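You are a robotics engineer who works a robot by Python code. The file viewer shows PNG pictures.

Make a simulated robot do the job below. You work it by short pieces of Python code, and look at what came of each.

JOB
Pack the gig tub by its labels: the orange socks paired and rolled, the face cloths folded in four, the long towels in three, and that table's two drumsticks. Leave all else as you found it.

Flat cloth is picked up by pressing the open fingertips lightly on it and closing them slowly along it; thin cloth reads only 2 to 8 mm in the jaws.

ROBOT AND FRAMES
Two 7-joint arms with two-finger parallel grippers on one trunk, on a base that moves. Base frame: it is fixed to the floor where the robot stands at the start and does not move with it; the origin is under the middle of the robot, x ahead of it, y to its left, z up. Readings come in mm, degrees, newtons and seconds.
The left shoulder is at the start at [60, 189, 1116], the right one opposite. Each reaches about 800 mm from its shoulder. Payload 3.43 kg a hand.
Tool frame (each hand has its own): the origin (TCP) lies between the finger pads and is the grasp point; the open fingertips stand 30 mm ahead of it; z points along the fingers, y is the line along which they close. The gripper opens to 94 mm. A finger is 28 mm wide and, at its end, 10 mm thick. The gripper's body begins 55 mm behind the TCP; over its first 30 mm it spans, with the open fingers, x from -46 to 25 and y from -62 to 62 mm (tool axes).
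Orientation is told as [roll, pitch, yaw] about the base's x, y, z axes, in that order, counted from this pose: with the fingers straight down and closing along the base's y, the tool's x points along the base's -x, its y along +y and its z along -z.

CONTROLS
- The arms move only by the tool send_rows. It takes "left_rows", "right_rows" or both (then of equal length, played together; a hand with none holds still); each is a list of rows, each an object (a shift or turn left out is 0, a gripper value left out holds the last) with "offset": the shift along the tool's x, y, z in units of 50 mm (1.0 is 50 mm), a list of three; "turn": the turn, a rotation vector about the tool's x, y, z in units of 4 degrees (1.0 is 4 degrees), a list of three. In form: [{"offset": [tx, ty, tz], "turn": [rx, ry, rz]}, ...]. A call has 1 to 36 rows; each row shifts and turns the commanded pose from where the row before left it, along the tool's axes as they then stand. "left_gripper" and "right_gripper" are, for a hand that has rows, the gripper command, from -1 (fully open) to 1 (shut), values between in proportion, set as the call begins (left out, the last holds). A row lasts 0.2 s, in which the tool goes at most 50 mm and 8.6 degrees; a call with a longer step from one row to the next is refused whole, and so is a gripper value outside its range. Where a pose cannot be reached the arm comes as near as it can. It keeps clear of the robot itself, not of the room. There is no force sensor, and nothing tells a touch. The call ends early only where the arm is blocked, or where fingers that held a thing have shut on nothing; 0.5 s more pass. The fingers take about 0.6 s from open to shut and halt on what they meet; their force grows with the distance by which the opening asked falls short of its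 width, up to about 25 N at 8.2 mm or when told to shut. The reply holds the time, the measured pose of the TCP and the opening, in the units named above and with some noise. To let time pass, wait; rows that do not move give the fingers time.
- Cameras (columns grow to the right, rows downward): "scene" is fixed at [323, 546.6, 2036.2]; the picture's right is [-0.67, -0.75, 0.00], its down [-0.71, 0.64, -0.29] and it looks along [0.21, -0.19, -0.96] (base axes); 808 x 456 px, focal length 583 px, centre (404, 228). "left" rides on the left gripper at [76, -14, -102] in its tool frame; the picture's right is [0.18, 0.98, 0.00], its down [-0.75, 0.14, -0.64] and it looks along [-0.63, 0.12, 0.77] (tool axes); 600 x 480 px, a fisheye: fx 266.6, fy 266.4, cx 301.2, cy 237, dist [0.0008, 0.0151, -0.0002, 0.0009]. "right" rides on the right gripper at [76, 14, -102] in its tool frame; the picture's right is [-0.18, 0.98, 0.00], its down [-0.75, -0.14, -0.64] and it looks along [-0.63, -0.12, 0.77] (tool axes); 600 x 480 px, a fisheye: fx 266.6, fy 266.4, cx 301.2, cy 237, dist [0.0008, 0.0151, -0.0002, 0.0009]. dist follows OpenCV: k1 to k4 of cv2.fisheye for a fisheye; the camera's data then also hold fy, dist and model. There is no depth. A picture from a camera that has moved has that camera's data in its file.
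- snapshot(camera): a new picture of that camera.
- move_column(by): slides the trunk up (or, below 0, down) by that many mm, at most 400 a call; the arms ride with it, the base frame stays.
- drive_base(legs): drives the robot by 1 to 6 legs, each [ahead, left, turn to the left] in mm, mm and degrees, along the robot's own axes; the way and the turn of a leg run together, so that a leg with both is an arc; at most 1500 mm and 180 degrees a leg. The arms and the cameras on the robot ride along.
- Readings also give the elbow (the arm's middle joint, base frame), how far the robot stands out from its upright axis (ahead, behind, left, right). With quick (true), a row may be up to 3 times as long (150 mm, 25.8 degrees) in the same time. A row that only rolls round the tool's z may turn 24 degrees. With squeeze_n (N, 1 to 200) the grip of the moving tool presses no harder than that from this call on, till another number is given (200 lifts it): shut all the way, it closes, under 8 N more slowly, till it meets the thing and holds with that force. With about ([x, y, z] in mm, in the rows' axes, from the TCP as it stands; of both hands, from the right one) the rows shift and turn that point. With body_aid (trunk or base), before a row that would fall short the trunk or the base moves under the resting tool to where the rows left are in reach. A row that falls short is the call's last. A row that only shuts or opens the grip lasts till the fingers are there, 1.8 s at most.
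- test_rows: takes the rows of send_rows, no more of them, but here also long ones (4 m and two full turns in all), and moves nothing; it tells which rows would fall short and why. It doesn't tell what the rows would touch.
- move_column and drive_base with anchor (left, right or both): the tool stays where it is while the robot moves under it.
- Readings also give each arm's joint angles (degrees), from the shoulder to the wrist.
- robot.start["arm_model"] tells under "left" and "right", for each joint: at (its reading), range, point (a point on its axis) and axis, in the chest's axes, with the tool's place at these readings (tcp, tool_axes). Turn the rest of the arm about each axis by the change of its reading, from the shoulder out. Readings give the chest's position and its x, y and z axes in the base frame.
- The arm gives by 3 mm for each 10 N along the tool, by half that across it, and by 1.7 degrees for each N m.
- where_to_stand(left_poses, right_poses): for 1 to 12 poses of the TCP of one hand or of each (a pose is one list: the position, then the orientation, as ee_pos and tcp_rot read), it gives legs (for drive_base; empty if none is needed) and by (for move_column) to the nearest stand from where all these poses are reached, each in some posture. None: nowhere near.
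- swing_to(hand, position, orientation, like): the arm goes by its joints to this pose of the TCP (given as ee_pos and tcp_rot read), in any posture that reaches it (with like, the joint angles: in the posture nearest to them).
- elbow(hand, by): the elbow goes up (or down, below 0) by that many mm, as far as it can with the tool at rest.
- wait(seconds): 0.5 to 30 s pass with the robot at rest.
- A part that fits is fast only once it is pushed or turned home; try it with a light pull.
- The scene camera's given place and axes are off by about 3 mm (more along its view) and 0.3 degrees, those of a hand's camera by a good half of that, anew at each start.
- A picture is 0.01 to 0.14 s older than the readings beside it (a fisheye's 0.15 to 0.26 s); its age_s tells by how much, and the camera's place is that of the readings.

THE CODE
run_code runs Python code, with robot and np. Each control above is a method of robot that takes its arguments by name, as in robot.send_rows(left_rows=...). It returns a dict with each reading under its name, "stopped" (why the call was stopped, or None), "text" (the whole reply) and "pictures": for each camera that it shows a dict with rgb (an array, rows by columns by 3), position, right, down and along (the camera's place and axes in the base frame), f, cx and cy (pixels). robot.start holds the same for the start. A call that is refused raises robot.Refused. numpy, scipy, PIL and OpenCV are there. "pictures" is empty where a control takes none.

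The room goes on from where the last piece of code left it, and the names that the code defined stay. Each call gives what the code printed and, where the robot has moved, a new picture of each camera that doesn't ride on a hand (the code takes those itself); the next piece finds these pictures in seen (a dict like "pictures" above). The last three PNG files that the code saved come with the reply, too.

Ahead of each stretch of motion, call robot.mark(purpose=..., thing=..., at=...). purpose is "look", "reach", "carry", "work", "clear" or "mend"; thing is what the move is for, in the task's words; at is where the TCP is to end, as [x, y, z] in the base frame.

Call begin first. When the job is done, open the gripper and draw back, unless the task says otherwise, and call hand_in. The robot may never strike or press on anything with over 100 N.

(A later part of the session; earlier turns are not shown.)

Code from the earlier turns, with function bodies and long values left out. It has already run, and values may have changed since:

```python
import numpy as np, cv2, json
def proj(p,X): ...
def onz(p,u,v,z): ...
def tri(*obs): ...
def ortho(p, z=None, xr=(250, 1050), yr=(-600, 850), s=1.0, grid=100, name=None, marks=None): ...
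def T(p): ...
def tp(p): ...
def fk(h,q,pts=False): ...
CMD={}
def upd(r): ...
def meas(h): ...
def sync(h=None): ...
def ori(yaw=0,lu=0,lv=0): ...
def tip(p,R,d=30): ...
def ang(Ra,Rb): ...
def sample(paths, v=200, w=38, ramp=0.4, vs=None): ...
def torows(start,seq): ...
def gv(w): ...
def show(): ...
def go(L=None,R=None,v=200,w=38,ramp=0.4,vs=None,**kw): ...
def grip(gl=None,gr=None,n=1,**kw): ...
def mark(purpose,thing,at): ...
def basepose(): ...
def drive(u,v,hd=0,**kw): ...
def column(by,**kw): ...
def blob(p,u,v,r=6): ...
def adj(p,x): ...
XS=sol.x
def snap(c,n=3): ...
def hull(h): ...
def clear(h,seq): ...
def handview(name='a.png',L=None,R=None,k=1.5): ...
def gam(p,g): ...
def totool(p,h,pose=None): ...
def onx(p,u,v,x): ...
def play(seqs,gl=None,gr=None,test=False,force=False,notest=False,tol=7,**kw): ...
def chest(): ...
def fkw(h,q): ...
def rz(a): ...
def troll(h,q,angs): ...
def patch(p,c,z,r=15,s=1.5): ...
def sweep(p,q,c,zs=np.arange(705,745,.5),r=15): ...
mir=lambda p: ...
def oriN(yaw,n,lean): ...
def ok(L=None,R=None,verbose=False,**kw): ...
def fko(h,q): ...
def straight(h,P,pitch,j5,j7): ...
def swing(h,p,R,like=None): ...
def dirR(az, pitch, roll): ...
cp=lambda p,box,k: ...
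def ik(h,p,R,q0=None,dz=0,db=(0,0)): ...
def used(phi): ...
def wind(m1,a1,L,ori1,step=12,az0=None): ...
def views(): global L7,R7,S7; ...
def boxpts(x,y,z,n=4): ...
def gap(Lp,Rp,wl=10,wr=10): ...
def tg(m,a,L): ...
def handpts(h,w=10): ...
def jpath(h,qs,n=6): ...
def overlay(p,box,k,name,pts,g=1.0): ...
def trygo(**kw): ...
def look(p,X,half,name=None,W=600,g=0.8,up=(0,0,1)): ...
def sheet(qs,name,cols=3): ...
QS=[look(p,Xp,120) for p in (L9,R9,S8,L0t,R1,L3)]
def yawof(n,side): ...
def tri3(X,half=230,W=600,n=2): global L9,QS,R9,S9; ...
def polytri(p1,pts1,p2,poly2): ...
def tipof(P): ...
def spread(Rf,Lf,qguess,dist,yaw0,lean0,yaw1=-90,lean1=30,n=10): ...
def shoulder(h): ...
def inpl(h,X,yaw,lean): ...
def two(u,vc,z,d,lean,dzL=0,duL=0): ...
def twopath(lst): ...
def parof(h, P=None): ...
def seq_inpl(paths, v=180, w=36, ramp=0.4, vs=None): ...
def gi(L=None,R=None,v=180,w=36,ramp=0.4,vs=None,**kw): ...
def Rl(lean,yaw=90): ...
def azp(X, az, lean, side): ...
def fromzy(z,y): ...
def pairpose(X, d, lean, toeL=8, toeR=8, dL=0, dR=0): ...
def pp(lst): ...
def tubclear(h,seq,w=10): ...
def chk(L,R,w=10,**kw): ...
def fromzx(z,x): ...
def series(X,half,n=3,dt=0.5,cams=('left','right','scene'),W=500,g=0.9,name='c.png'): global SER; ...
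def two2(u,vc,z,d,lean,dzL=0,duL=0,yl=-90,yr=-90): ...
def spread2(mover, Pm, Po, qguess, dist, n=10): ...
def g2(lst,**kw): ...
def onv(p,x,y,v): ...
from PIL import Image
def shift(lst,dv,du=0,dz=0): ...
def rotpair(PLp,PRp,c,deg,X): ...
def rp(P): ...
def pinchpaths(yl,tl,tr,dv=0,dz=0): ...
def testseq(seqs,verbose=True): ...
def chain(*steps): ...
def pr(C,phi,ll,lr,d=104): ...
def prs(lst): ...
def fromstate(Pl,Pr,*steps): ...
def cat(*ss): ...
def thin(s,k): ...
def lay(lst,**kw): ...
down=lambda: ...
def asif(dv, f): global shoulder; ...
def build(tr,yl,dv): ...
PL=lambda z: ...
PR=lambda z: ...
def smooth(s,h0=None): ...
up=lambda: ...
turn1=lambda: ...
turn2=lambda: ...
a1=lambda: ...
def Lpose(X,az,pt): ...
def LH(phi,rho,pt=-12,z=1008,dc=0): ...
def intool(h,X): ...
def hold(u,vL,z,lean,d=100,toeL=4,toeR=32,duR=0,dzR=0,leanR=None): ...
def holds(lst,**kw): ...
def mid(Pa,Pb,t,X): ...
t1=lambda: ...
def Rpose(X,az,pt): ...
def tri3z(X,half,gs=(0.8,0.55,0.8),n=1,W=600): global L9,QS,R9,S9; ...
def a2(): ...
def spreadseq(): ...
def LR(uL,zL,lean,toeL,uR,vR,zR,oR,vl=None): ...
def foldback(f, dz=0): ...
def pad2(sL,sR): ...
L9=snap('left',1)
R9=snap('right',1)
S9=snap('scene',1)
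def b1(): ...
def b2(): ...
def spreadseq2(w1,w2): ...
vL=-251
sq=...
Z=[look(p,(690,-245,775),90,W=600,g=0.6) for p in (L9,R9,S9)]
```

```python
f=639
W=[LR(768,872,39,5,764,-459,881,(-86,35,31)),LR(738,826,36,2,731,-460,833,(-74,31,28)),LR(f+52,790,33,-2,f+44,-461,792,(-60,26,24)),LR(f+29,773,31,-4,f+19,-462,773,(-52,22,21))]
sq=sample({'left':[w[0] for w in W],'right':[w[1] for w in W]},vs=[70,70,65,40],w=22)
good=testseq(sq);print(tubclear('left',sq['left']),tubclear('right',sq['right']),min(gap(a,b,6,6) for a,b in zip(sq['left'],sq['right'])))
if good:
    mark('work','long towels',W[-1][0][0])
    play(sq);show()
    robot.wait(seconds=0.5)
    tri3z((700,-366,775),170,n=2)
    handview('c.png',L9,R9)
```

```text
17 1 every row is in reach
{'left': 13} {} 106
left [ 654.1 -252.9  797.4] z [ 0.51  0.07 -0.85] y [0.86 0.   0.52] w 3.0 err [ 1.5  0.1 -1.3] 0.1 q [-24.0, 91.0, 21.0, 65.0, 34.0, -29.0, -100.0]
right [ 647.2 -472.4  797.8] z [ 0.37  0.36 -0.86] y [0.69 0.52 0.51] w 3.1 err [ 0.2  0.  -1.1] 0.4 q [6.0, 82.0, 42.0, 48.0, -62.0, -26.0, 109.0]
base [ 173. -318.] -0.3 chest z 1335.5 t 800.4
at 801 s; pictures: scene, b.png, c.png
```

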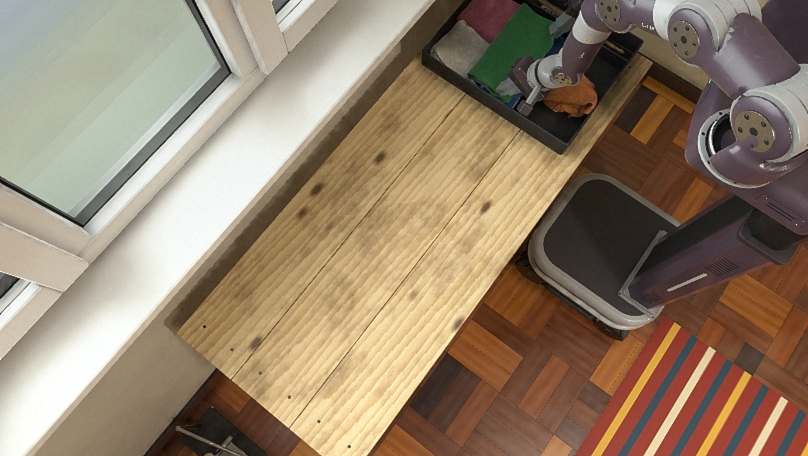

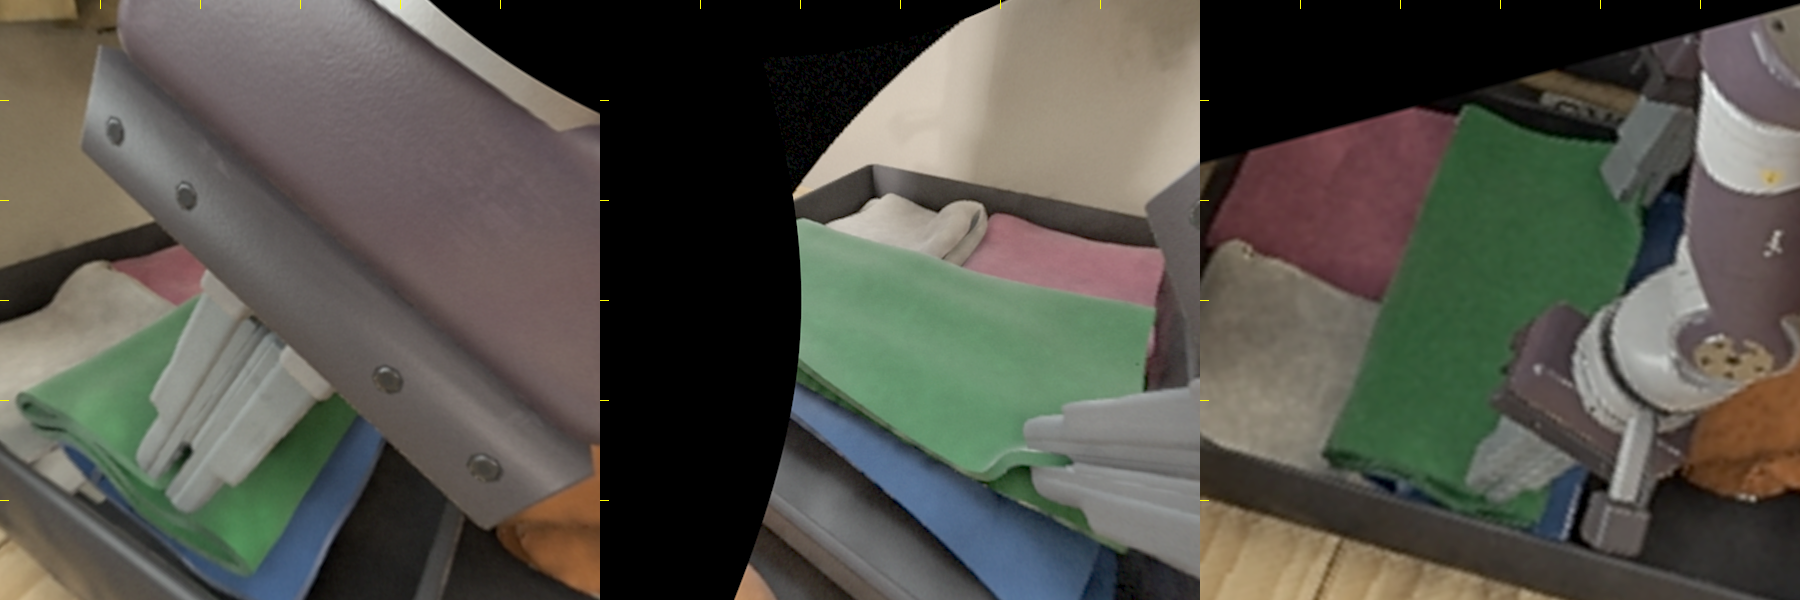

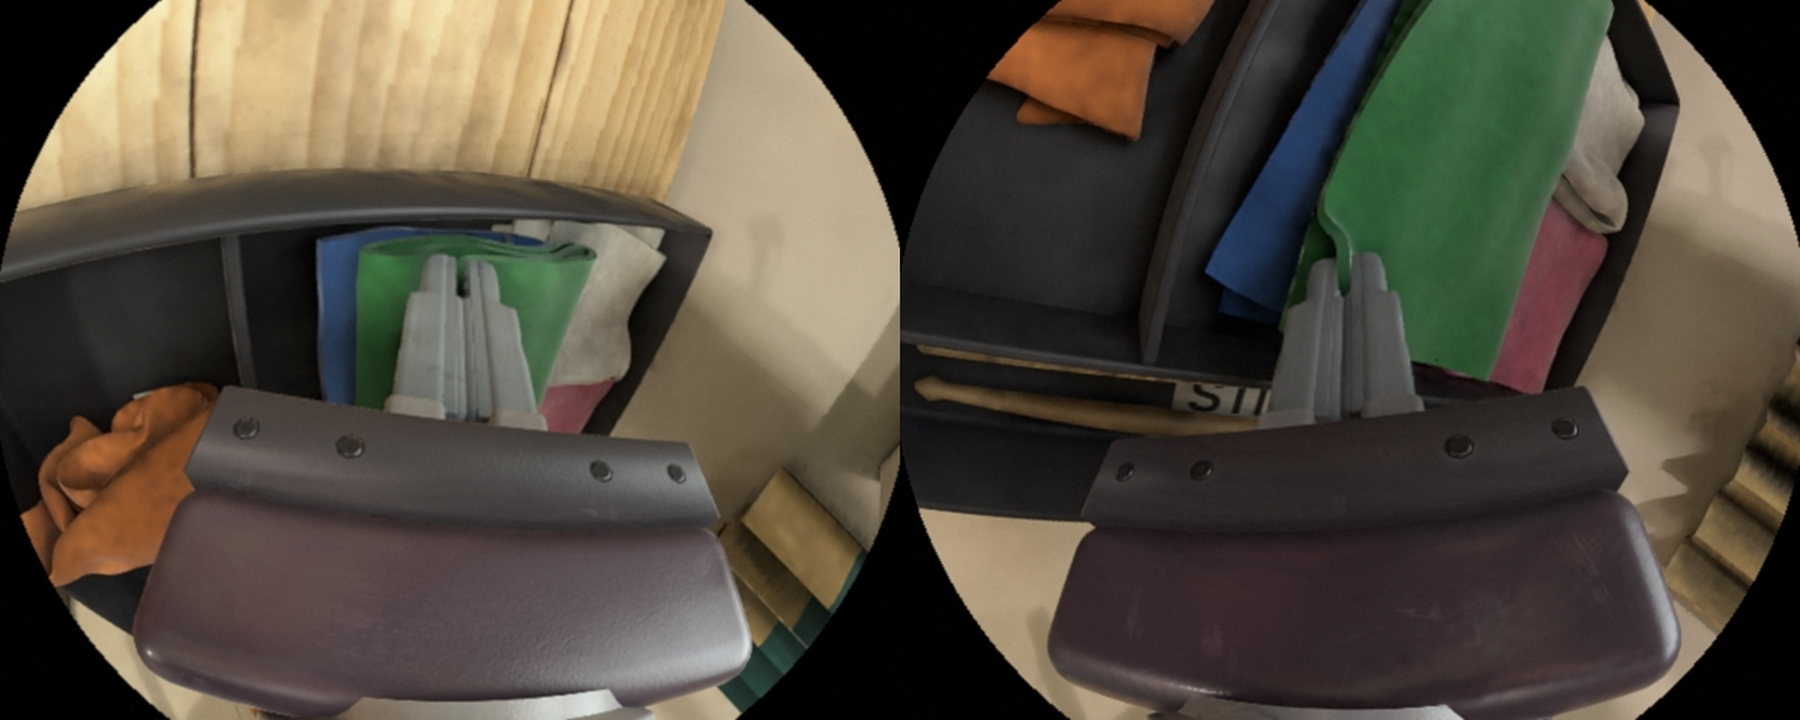

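```python
W=[LR(655,777,30,-4,650,-470,778,(-52,21,20),-254),LR(641,794,30,-4,641,-479,797,(-52,21,20),-254),LR(628,870,31,2,630,-482,875,(-52,24,18),-248)]
sq=sample({'left':[w[0] for w in W],'right':[w[1] for w in W]},vs=[35,50,110],w=22)
good=testseq(sq);print(tubclear('left',sq['left'],14),tubclear('right',sq['right'],14))
if good:
    mark('clear','long towels',W[-1][0][0])
    grip(gl=14,gr=14)
    play(sq);show()
    robot.wait(seconds=0.5)
    tri3z((700,-366,770),190,n=2)
    handview('c.png',L9,R9)
```

```text
10 1 every row is in reach
{'left': 14} {'stickdiv': 13}
left [ 612.8 -245.8  894.7] z [ 0.52 -0.04 -0.86] y [ 0.86 -0.    0.52] w 14.0 err [ 0.2  1.2 -1. ] 0.2 q [-22.0, 65.0, 35.0, 88.0, 15.0, -39.0, -83.0]
right [ 618.  -489.7  899.9] z [ 0.4   0.3  -0.87] y [0.68 0.53 0.5 ] w 14.0 err [-0.   1.3 -1.1] 0.3 q [8.0, 49.0, 64.0, 63.0, -50.0, -27.0, 95.0]
base [ 173. -318.] -0.3 chest z 1336.5 t 804.7
at 805 s; pictures: scene, b.png, c.png
```

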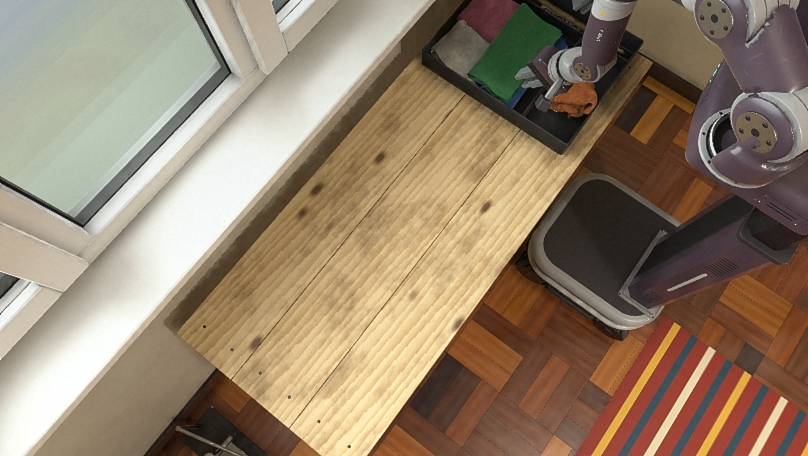

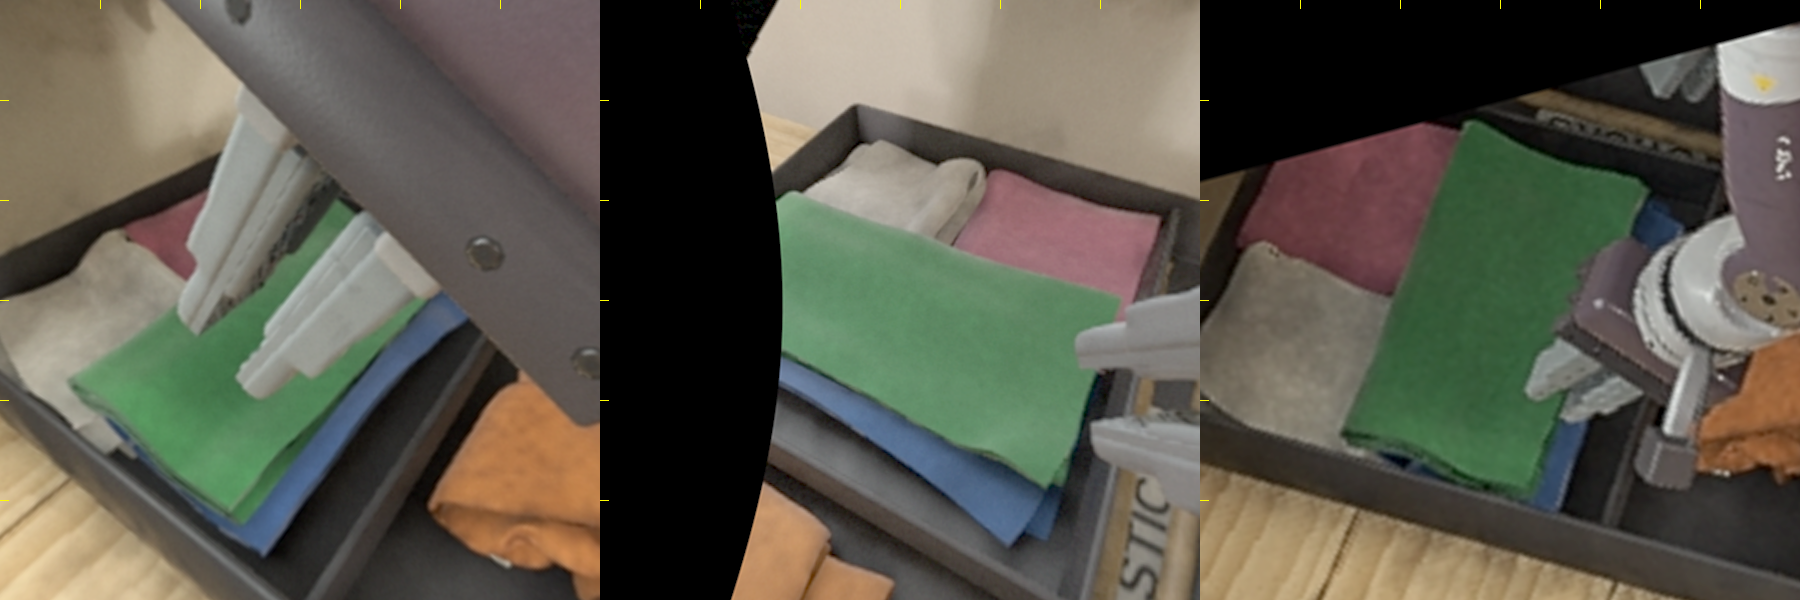

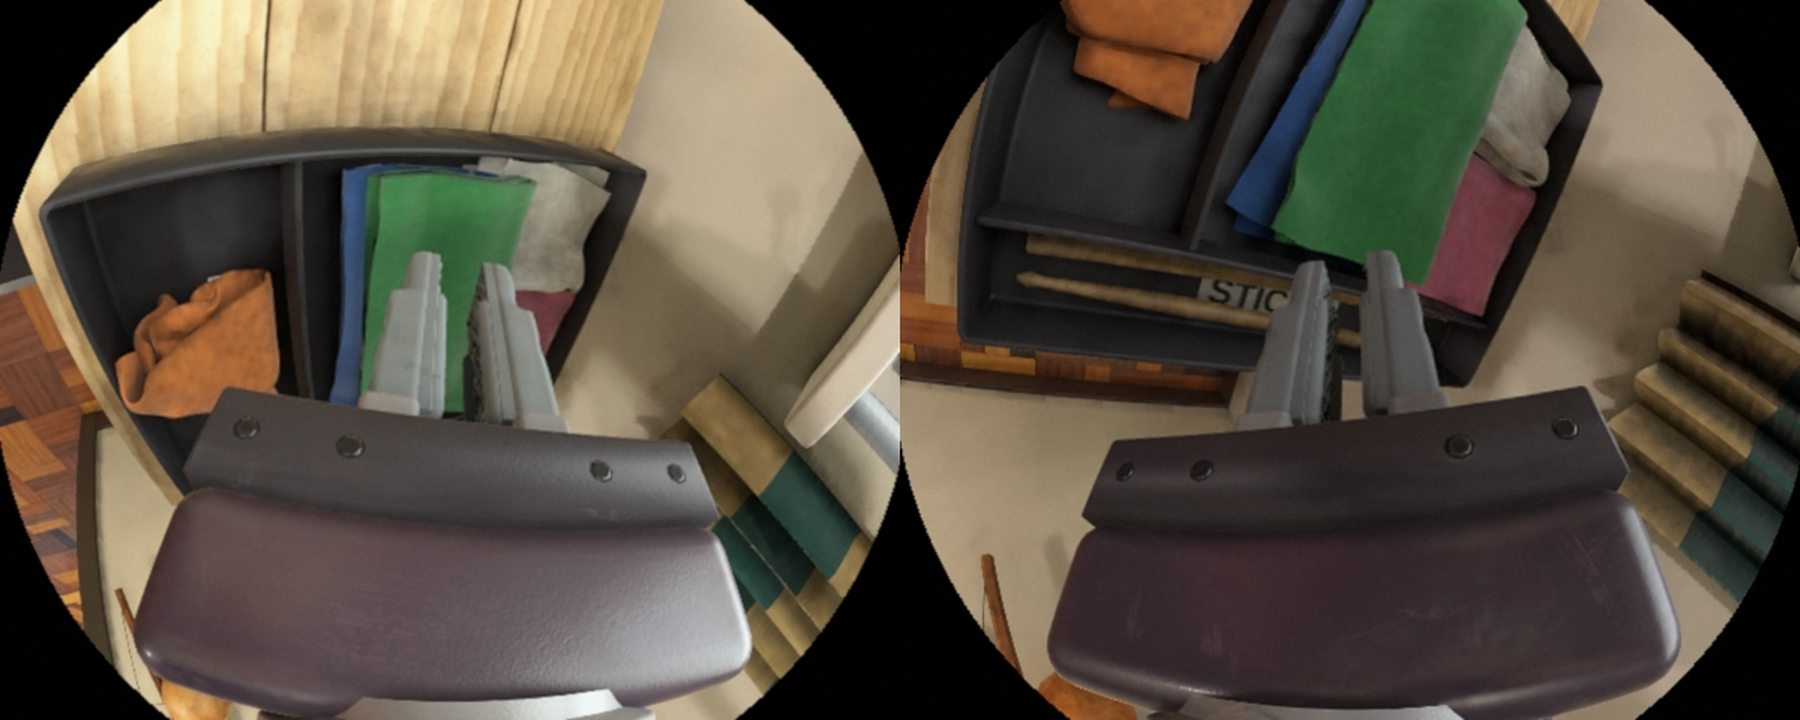

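```python
L9=snap('left',4);R9=snap('right',4);S9=snap('scene',4)
Z=[look(p,(515,-365,740),95,W=600,g=0.7) for p in (L9,R9,S9)];sheet(Z,'c.png',3)
import glob,os
print(sorted(glob.glob('*.png'),key=os.path.getmtime)[-40:])
```

```text
['scene.png', 'left.png', 'right.png', 'tub.png', 'cl.png', 'o.png', 'c1.png', 'c2.png', 'a.png', 'b.png', 'c.png']
at 805 s; pictures: c.png
```

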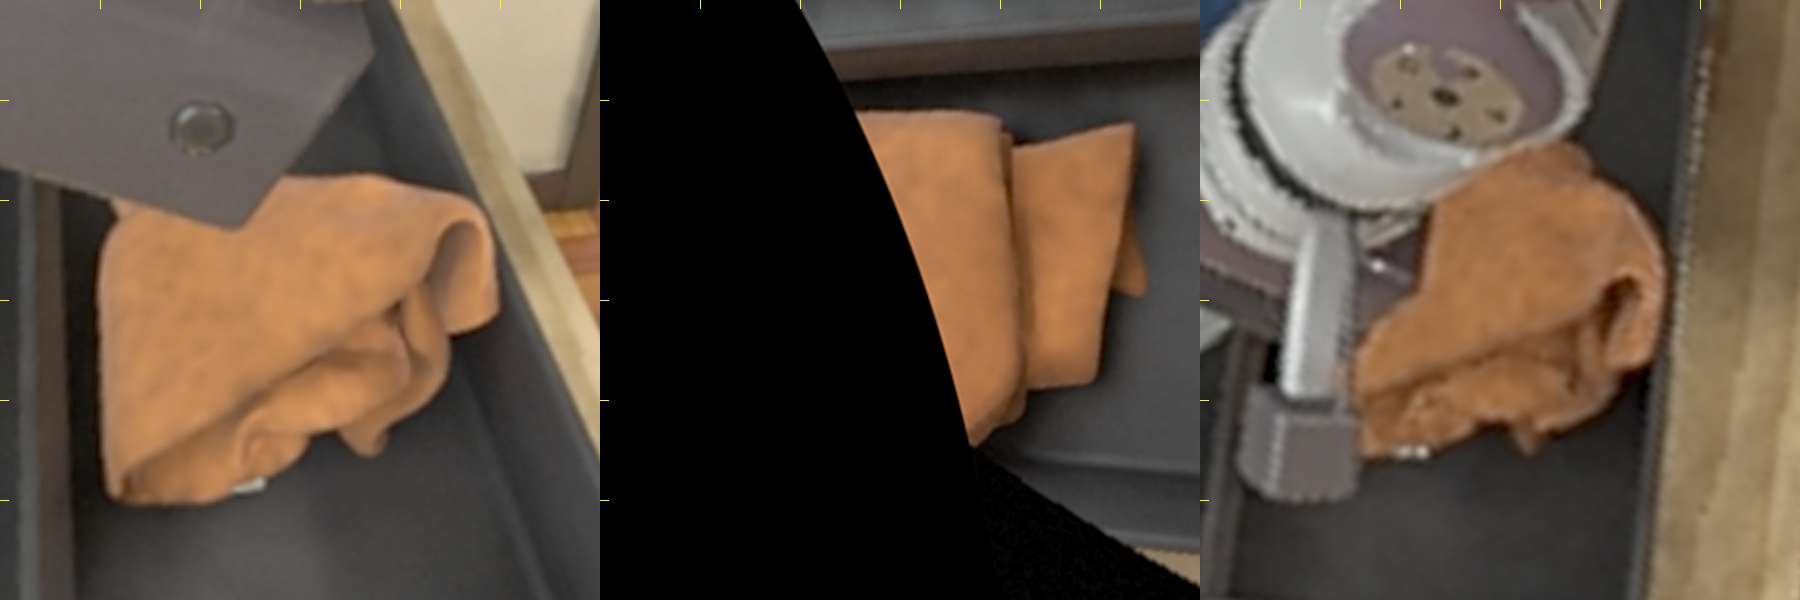

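```python
P0=tp(robot.start['pictures']['scene']);P0=adj(P0,XS)
ortho(P0,z=722,xr=(380,950),yr=(-650,700),s=1.3,name='a.png')
Image.fromarray(robot.start['pictures']['scene']['rgb']).resize((1616,912),Image.LANCZOS).save('b.png')
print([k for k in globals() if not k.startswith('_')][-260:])
```

```text
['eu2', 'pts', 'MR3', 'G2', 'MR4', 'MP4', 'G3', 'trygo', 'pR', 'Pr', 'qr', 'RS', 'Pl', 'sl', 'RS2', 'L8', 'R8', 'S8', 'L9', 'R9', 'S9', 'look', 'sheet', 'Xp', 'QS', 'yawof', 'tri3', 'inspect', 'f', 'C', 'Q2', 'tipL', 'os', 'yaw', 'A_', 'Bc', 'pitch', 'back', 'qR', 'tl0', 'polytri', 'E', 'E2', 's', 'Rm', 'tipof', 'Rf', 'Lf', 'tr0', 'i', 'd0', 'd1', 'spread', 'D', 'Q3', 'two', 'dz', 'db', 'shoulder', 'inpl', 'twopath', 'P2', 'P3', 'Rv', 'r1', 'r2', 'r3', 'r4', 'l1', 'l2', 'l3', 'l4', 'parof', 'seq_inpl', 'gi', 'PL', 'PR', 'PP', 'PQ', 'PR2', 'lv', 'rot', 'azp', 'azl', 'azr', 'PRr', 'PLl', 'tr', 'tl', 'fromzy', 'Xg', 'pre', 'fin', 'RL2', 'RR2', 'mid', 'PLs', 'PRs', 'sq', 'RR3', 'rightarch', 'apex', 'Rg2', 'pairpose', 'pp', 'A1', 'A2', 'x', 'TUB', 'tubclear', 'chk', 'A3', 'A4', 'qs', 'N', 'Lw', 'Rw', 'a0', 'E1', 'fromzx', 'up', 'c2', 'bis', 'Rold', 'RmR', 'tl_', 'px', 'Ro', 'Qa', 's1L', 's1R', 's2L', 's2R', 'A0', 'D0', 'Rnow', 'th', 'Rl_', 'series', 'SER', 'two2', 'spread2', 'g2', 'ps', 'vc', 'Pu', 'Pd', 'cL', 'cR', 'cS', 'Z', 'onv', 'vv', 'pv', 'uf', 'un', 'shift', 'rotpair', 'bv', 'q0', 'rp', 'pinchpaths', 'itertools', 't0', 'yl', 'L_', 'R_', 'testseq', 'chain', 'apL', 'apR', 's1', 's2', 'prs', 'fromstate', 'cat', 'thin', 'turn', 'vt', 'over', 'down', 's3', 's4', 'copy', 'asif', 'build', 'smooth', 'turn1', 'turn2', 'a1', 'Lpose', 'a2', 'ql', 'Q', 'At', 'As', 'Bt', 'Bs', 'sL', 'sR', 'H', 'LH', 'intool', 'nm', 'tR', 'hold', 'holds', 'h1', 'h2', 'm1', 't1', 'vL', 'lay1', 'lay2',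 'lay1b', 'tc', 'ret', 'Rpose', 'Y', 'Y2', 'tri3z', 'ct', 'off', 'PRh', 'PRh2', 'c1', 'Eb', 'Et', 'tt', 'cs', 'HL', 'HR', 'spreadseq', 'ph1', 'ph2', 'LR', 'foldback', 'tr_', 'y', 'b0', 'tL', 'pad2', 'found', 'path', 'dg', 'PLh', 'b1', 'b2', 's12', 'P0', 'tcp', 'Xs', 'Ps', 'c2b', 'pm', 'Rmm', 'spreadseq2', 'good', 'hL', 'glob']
at 805 s; pictures: a.png, b.png
```

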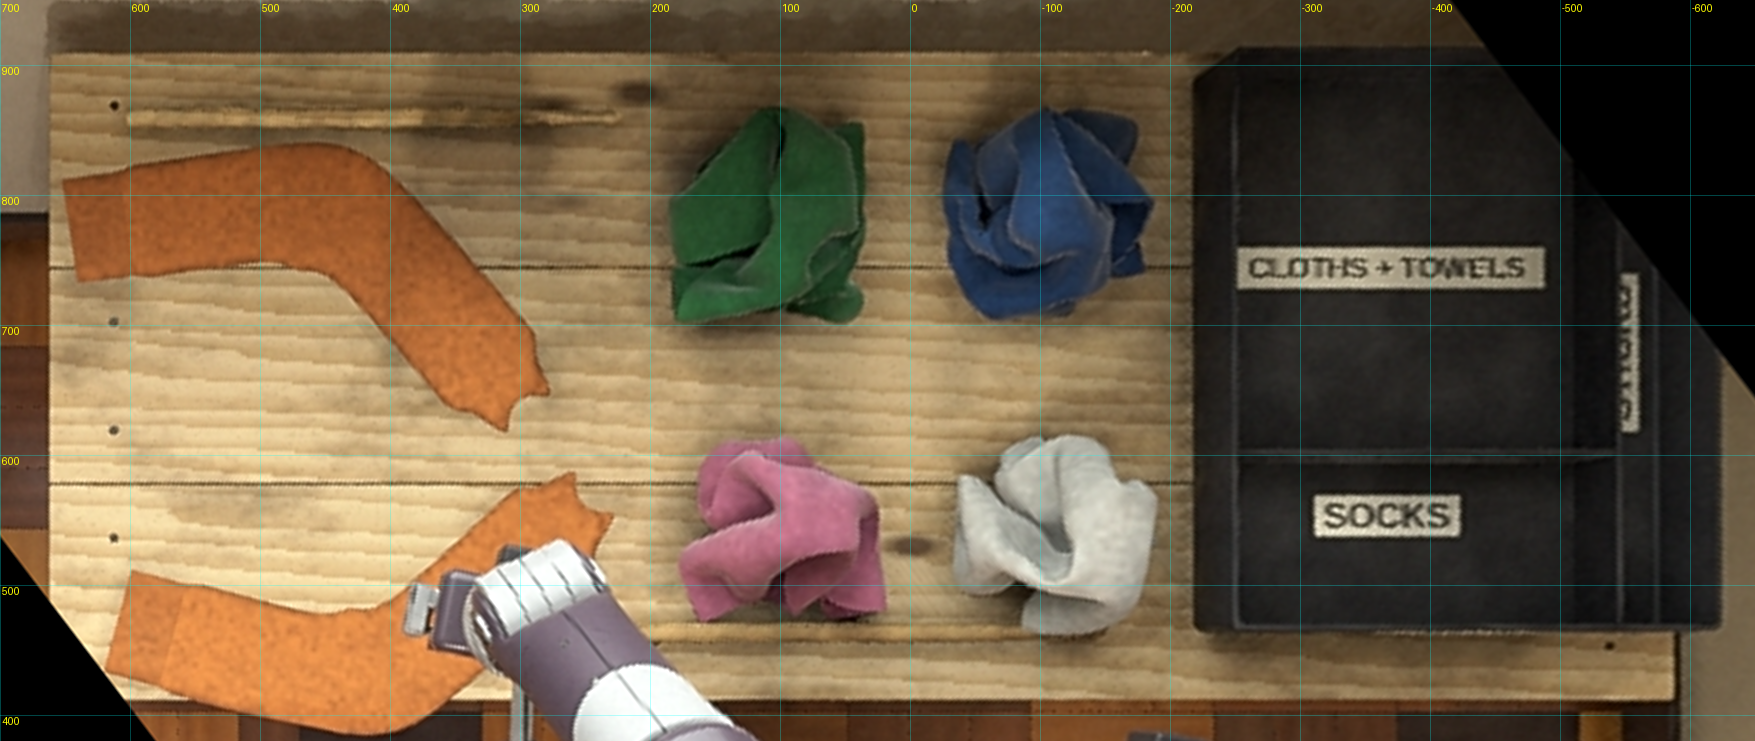

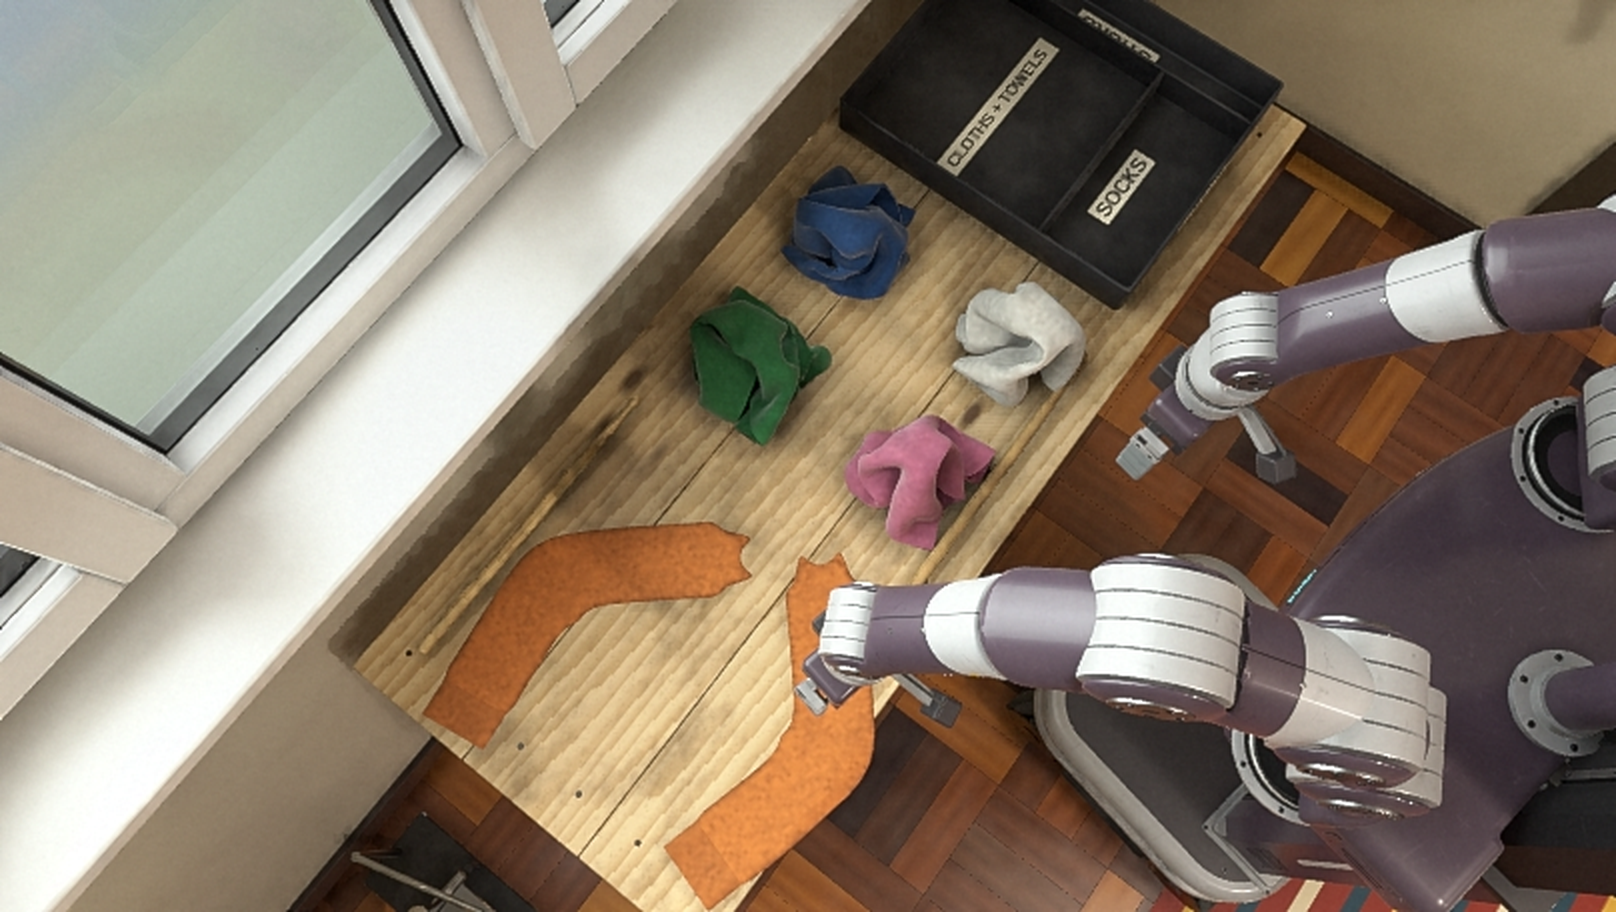

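```python
print('far-left end',tri((Z[0],118,497),(Z[2],165,455)))
print('loop top',tri((Z[0],462,222),(Z[2],425,278)))
print('loop lower',tri((Z[0],497,312),(Z[2],450,368)))
print('toe tip',tri((Z[0],370,456),(Z[2],332,452)))
print('label',tri((Z[0],262,486),(Z[2],225,452)))
print('far-right top',tri((Z[0],113,203),(Z[1],534,124)))
for px in ((534,124),(497,381),(545,292),(400,120),(420,385),(372,446)):
    print(px,[onz(Z[1],*px,z).round()[:2].tolist() for z in (728,740,755)])
polytri(Z[0],[(150,450),(220,400),(300,350),(380,305),(430,245)],Z[2],[(165,410),(230,375),(300,345),(360,320),(400,290),(425,270)])
```

```text
far-left end (array([ 318.4, 1090.6, 3074.4]), [7.8, 7.8])
loop top (array([ 474. , -346.2,  786.7]), [0.9, 0.9])
loop lower (array([ 464.6, -330.6,  763.3]), [0.3, 0.3])
toe tip (array([ 500.4, -324. ,  712.8]), [2.3, 2.3])
label (array([ 534.6, -321.8,  709.4]), [2.7, 2.7])
far-right top (array([ 570.5, -434.4,  726.7]), [1.7, 1.7])
(534, 124) [[569.0, -435.0], [567.0, -435.0], [566.0, -436.0]]
(497, 381) [[491.0, -425.0], [493.0, -427.0], [496.0, -428.0]]
(545, 292) [[519.0, -439.0], [520.0, -440.0], [521.0, -440.0]]
(400, 120) [[571.0, -394.0], [570.0, -397.0], [568.0, -400.0]]
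(420, 385) [[488.0, -401.0], [490.0, -404.0], [493.0, -407.0]]
(372, 446) [[467.0, -386.0], [470.0, -389.0], [474.0, -393.0]]
(150, 450) (array([ 578.6, -463.5,  510.8]), [4.0, 4.0]) [165. 410.]
(220, 400) (array([ 522.1, -986.1, -183.5]), [0.0, 0.0]) [417. 276.]
(300, 350) (array([ 501.7, -440.2,  616.5]), [0.0, 0.0]) [363. 318.]
(380, 305) (array([ 527. , -240.9,  882.3]), [0.0, 0.0]) [207. 388.]
(430, 245) (array([ 485.4, -335.9,  789.1]), [0.0, 0.0]) [386. 301.]
at 805 s; pictures: none, as the robot has not moved
```

```python
print(parof('right'))
sq=seq_inpl({'right':[(575,-440,905,-5,22)]},v=120,w=32)
good=testseq(sq);print(min(gap(CMD['left'],b,14,14) for b in sq['right']))
if good:
    mark('clear','long towels',sq['right'][-1][0])
    play(sq);show()
    L9=snap('left',4);R9=snap('right',4);S9=snap('scene',4)
    Z=[look(p,(515,-365,745),95,W=600,g=0.7) for p in (L9,R9,S9)];sheet(Z,'c.png',3)
    handview('b.png',L9,R9)
```

```text
[ 630.         -482.          875.          -54.67225237   25.82617261]
10 1 every row is in reach
90
left [ 613.1 -245.3  894.5] z [ 0.52 -0.04 -0.86] y [ 0.86 -0.    0.52] w 14.0 err [ 0.5  1.6 -1.2] 0.1 q [-22.0, 65.0, 35.0, 88.0, 15.0, -39.0, -83.0]
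right [ 564.  -440.4  932. ] z [ 0.37  0.07 -0.93] y [0.07 0.99 0.1 ] w 14.0 err [-0.   1.8 -0.8] 0.1 q [-12.0, 20.0, 96.0, 54.0, 2.0, -13.0, 15.0]
base [ 173. -318.] -0.3 chest z 1336.7 t 807.4
at 807 s; pictures: scene, c.png, b.png
```

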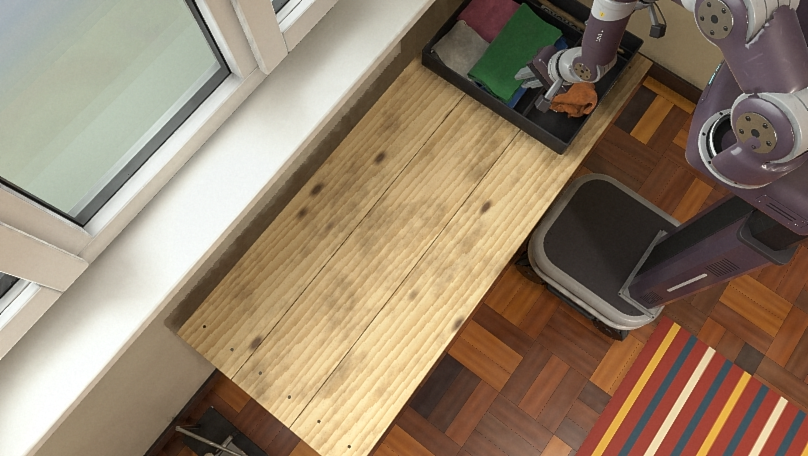

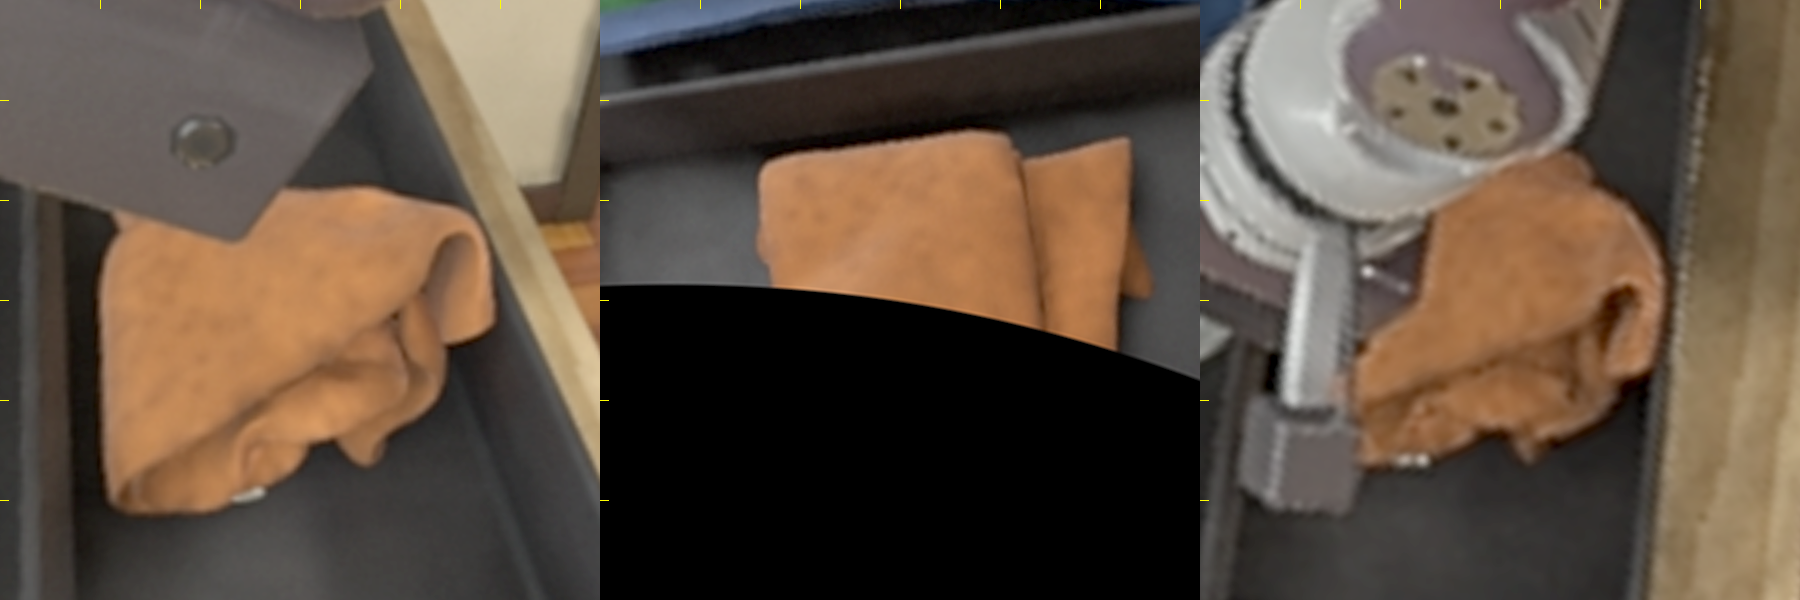

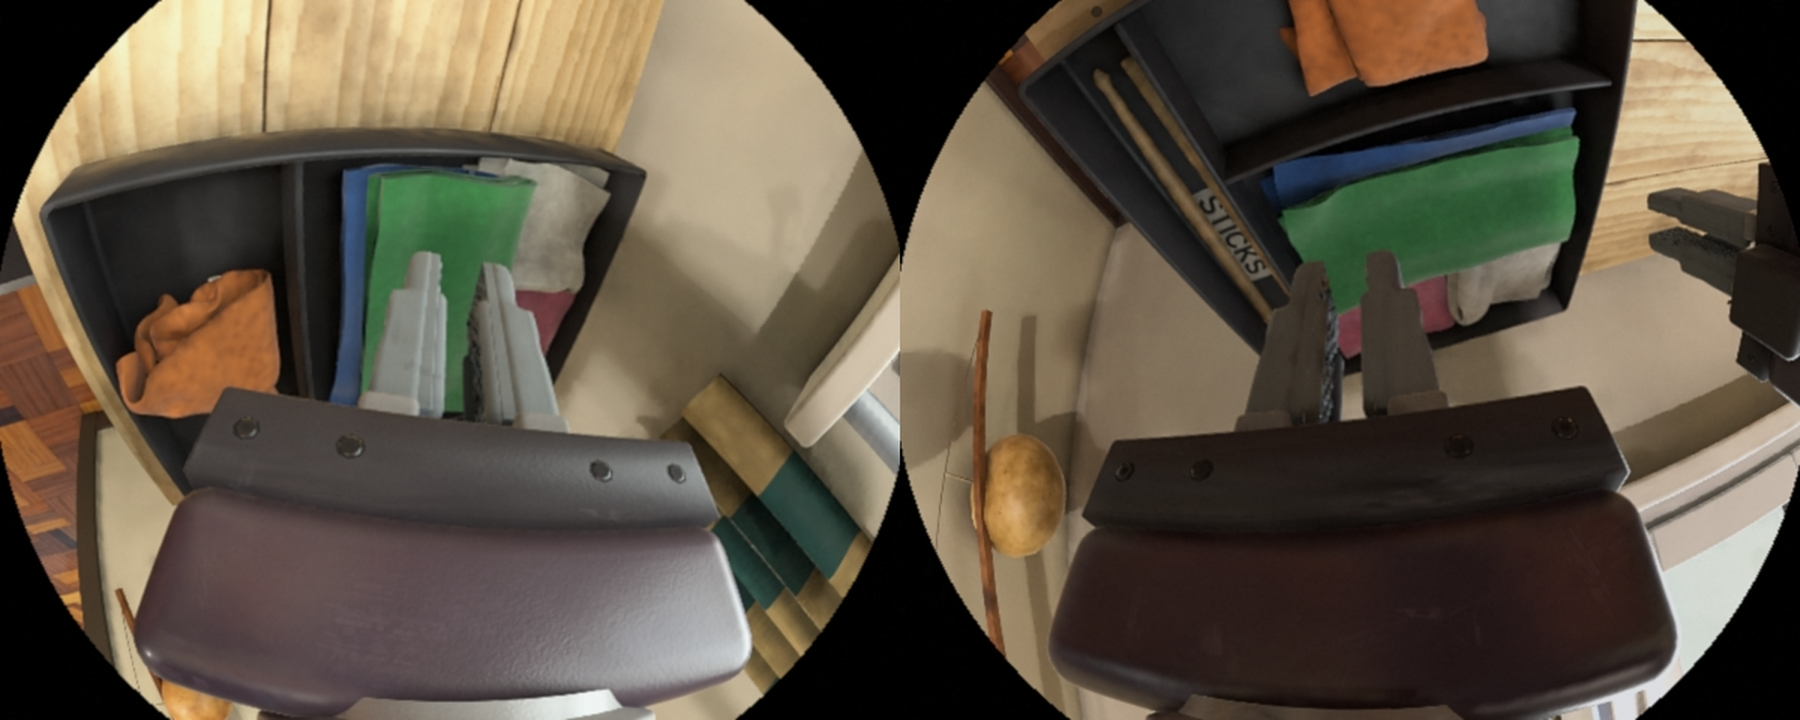

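```python
import linecache
fn=go.__code__.co_filename;print(fn,spreadseq2.__code__.co_filename)
ks=[k for k in linecache.cache if k[:4]==fn[:4]]
print(len(ks),ks[:3],ks[-3:])
hits=[k for k in ks if 'sock' in ''.join(linecache.cache[k][2])]
print(hits)
```

```text
code7 code301
320 ['code0', 'code1', 'code2'] ['code317', 'code318', 'code319']
['code2', 'code16', 'code28', 'code30', 'code32', 'code34', 'code35', 'code36', 'code38', 'code39', 'code41', 'code44', 'code46', 'code48', 'code51', 'code53', 'code54', 'code58', 'code59', 'code60', 'code61', 'code62', 'code65', 'code66', 'code67', 'code71', 'code72', 'code73', 'code75', 'code76', 'code77', 'code78', 'code79', 'code80', 'code148', 'code319']
at 807 s; pictures: none, as the robot has not moved
```

```python
for tgt in [(490,-450,950,-5,8),(500,-450,940,-5,10)]:
    sq=seq_inpl({'right':[tgt]},v=130,w=30)
    good=testseq(sq)
    if good: break
if good:
    mark('clear','long towels',sq['right'][-1][0])
    play(sq,gr=80);show()
    L9=snap('left',4);R9=snap('right',4);S9=snap('scene',4)
    Z=[look(p,(515,-365,745),95,W=600,g=0.7) for p in (L9,R9,S9)];sheet(Z,'c.png',3)
    handview('b.png',L9,R9)
```

```text
6 1 every row is in reach
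left [ 612.8 -245.5  894.7] z [ 0.52 -0.04 -0.86] y [ 0.86 -0.    0.52] w 14.0 err [ 0.2  1.5 -1. ] 0.1 q [-22.0, 66.0, 35.0, 87.0, 15.0, -39.0, -83.0]
right [ 486.5 -448.5  979. ] z [ 0.14  0.03 -0.99] y [0.09 1.   0.04] w 80.3 err [ 0.6  2.4 -0.7] 0.3 q [-14.0, 6.0, 89.0, 80.0, 8.0, -3.0, 10.0]
base [ 173. -318.] -0.3 chest z 1340.2 t 809.4
at 809 s; pictures: scene, c.png, b.png
```

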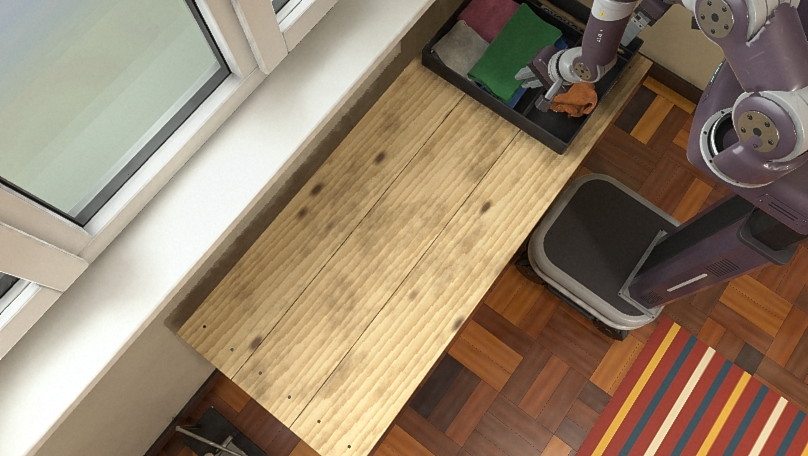

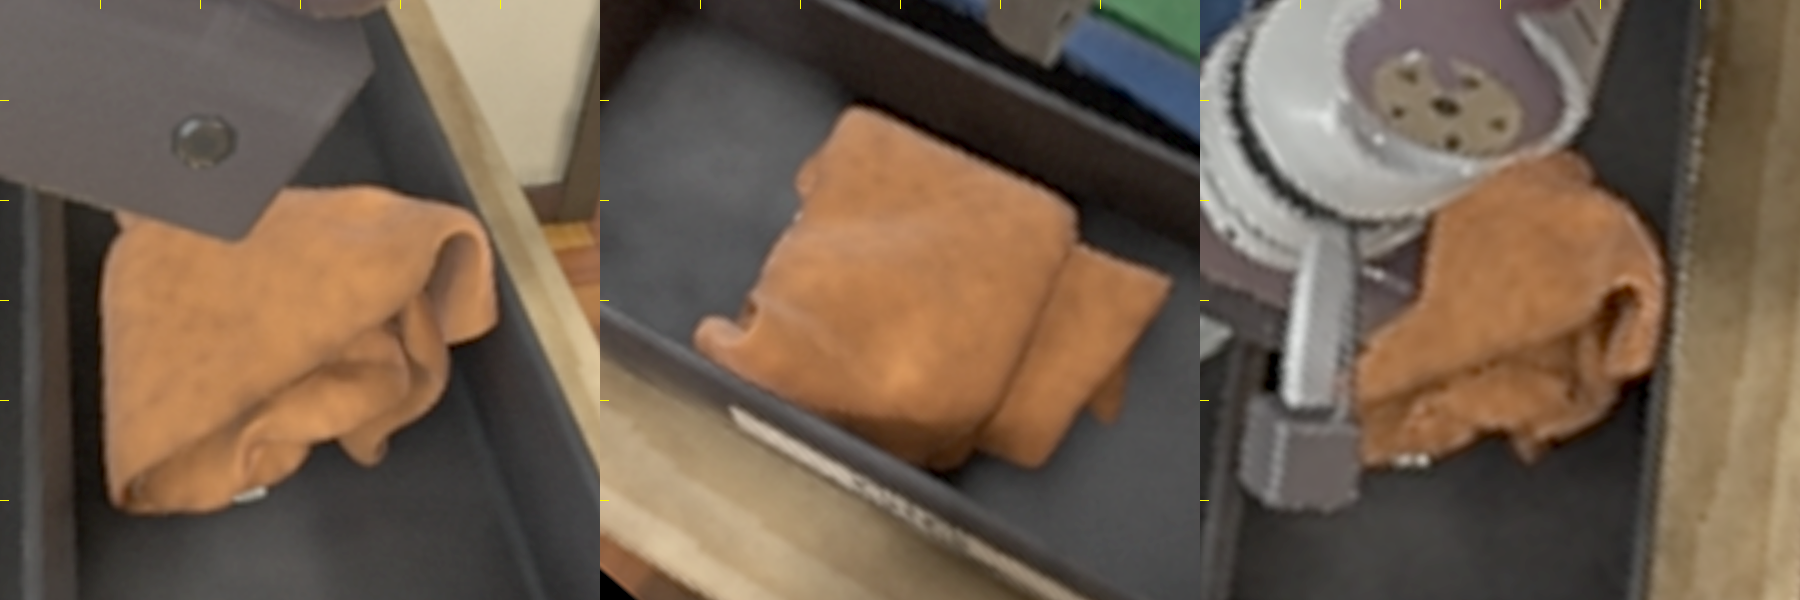

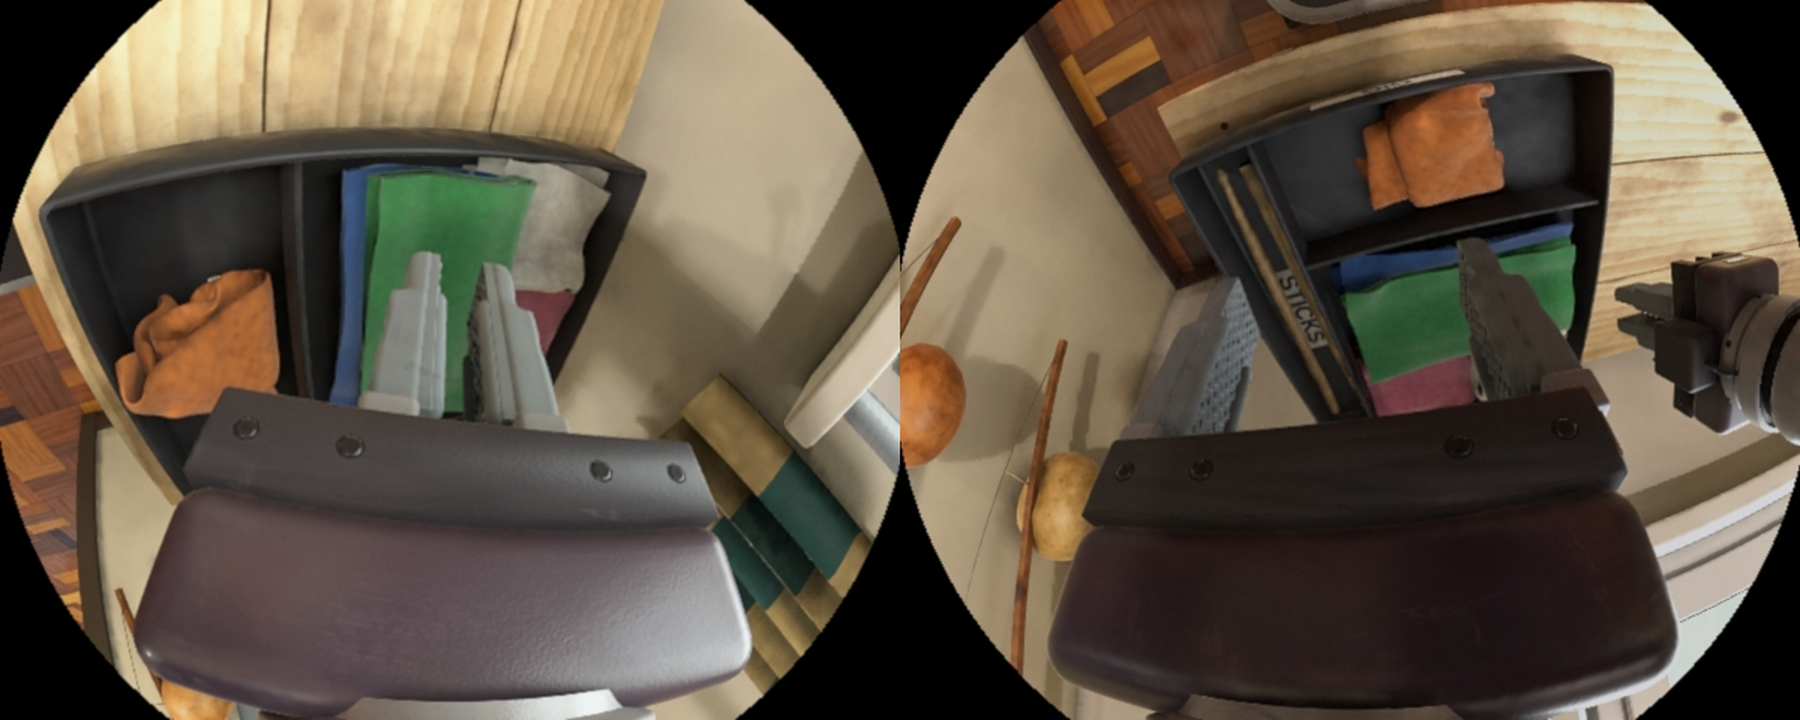

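```python
print('cuff corner',tri((Z[0],493,322),(Z[1],100,330)))
print('loop top',tri((Z[0],462,228),(Z[1],150,325)))
print('far-left',tri((Z[0],112,492),(Z[1],255,108)))
print('core far-right',tri((Z[0],113,212),(Z[1],572,280)))
print('bump',tri((Z[0],360,195),(Z[1],305,380)))
def wall(p,u=462,vr=(-520,-260),zr=(715,790),s=5):
    vs=np.arange(vr[1],vr[0],-1/s);zs=np.arange(zr[1],zr[0],-1/s);V,Zz=np.meshgrid(vs,zs)
    uv=proj(p,np.stack([np.full_like(V,u),V,Zz],-1)).astype(np.float32)
    return cv2.remap(p['rgb'],uv[...,0],uv[...,1],cv2.INTER_CUBIC)
ims=[wall(R9)]+[wall(tp(robot.start['pictures'][c])) for c in ('right','left') if c in robot.start['pictures']]
Image.fromarray(np.vstack(ims)).save('a.png')
Image.open('tub.png').save('b.png')
```

```text
cuff corner (array([ 468.7, -324.8,  771.6]), [0.3, 0.3])
loop top (array([ 473.3, -343. ,  790.3]), [1.0, 1.0])
far-left (array([ 577. , -312.7,  732.5]), [1.4, 1.4])
core far-right (array([ 573.4, -437.4,  725.8]), [0.2, 0.2])
bump (array([ 489.3, -384.2,  767.1]), [3.2, 3.2])
at 809 s; pictures: a.png, b.png
```

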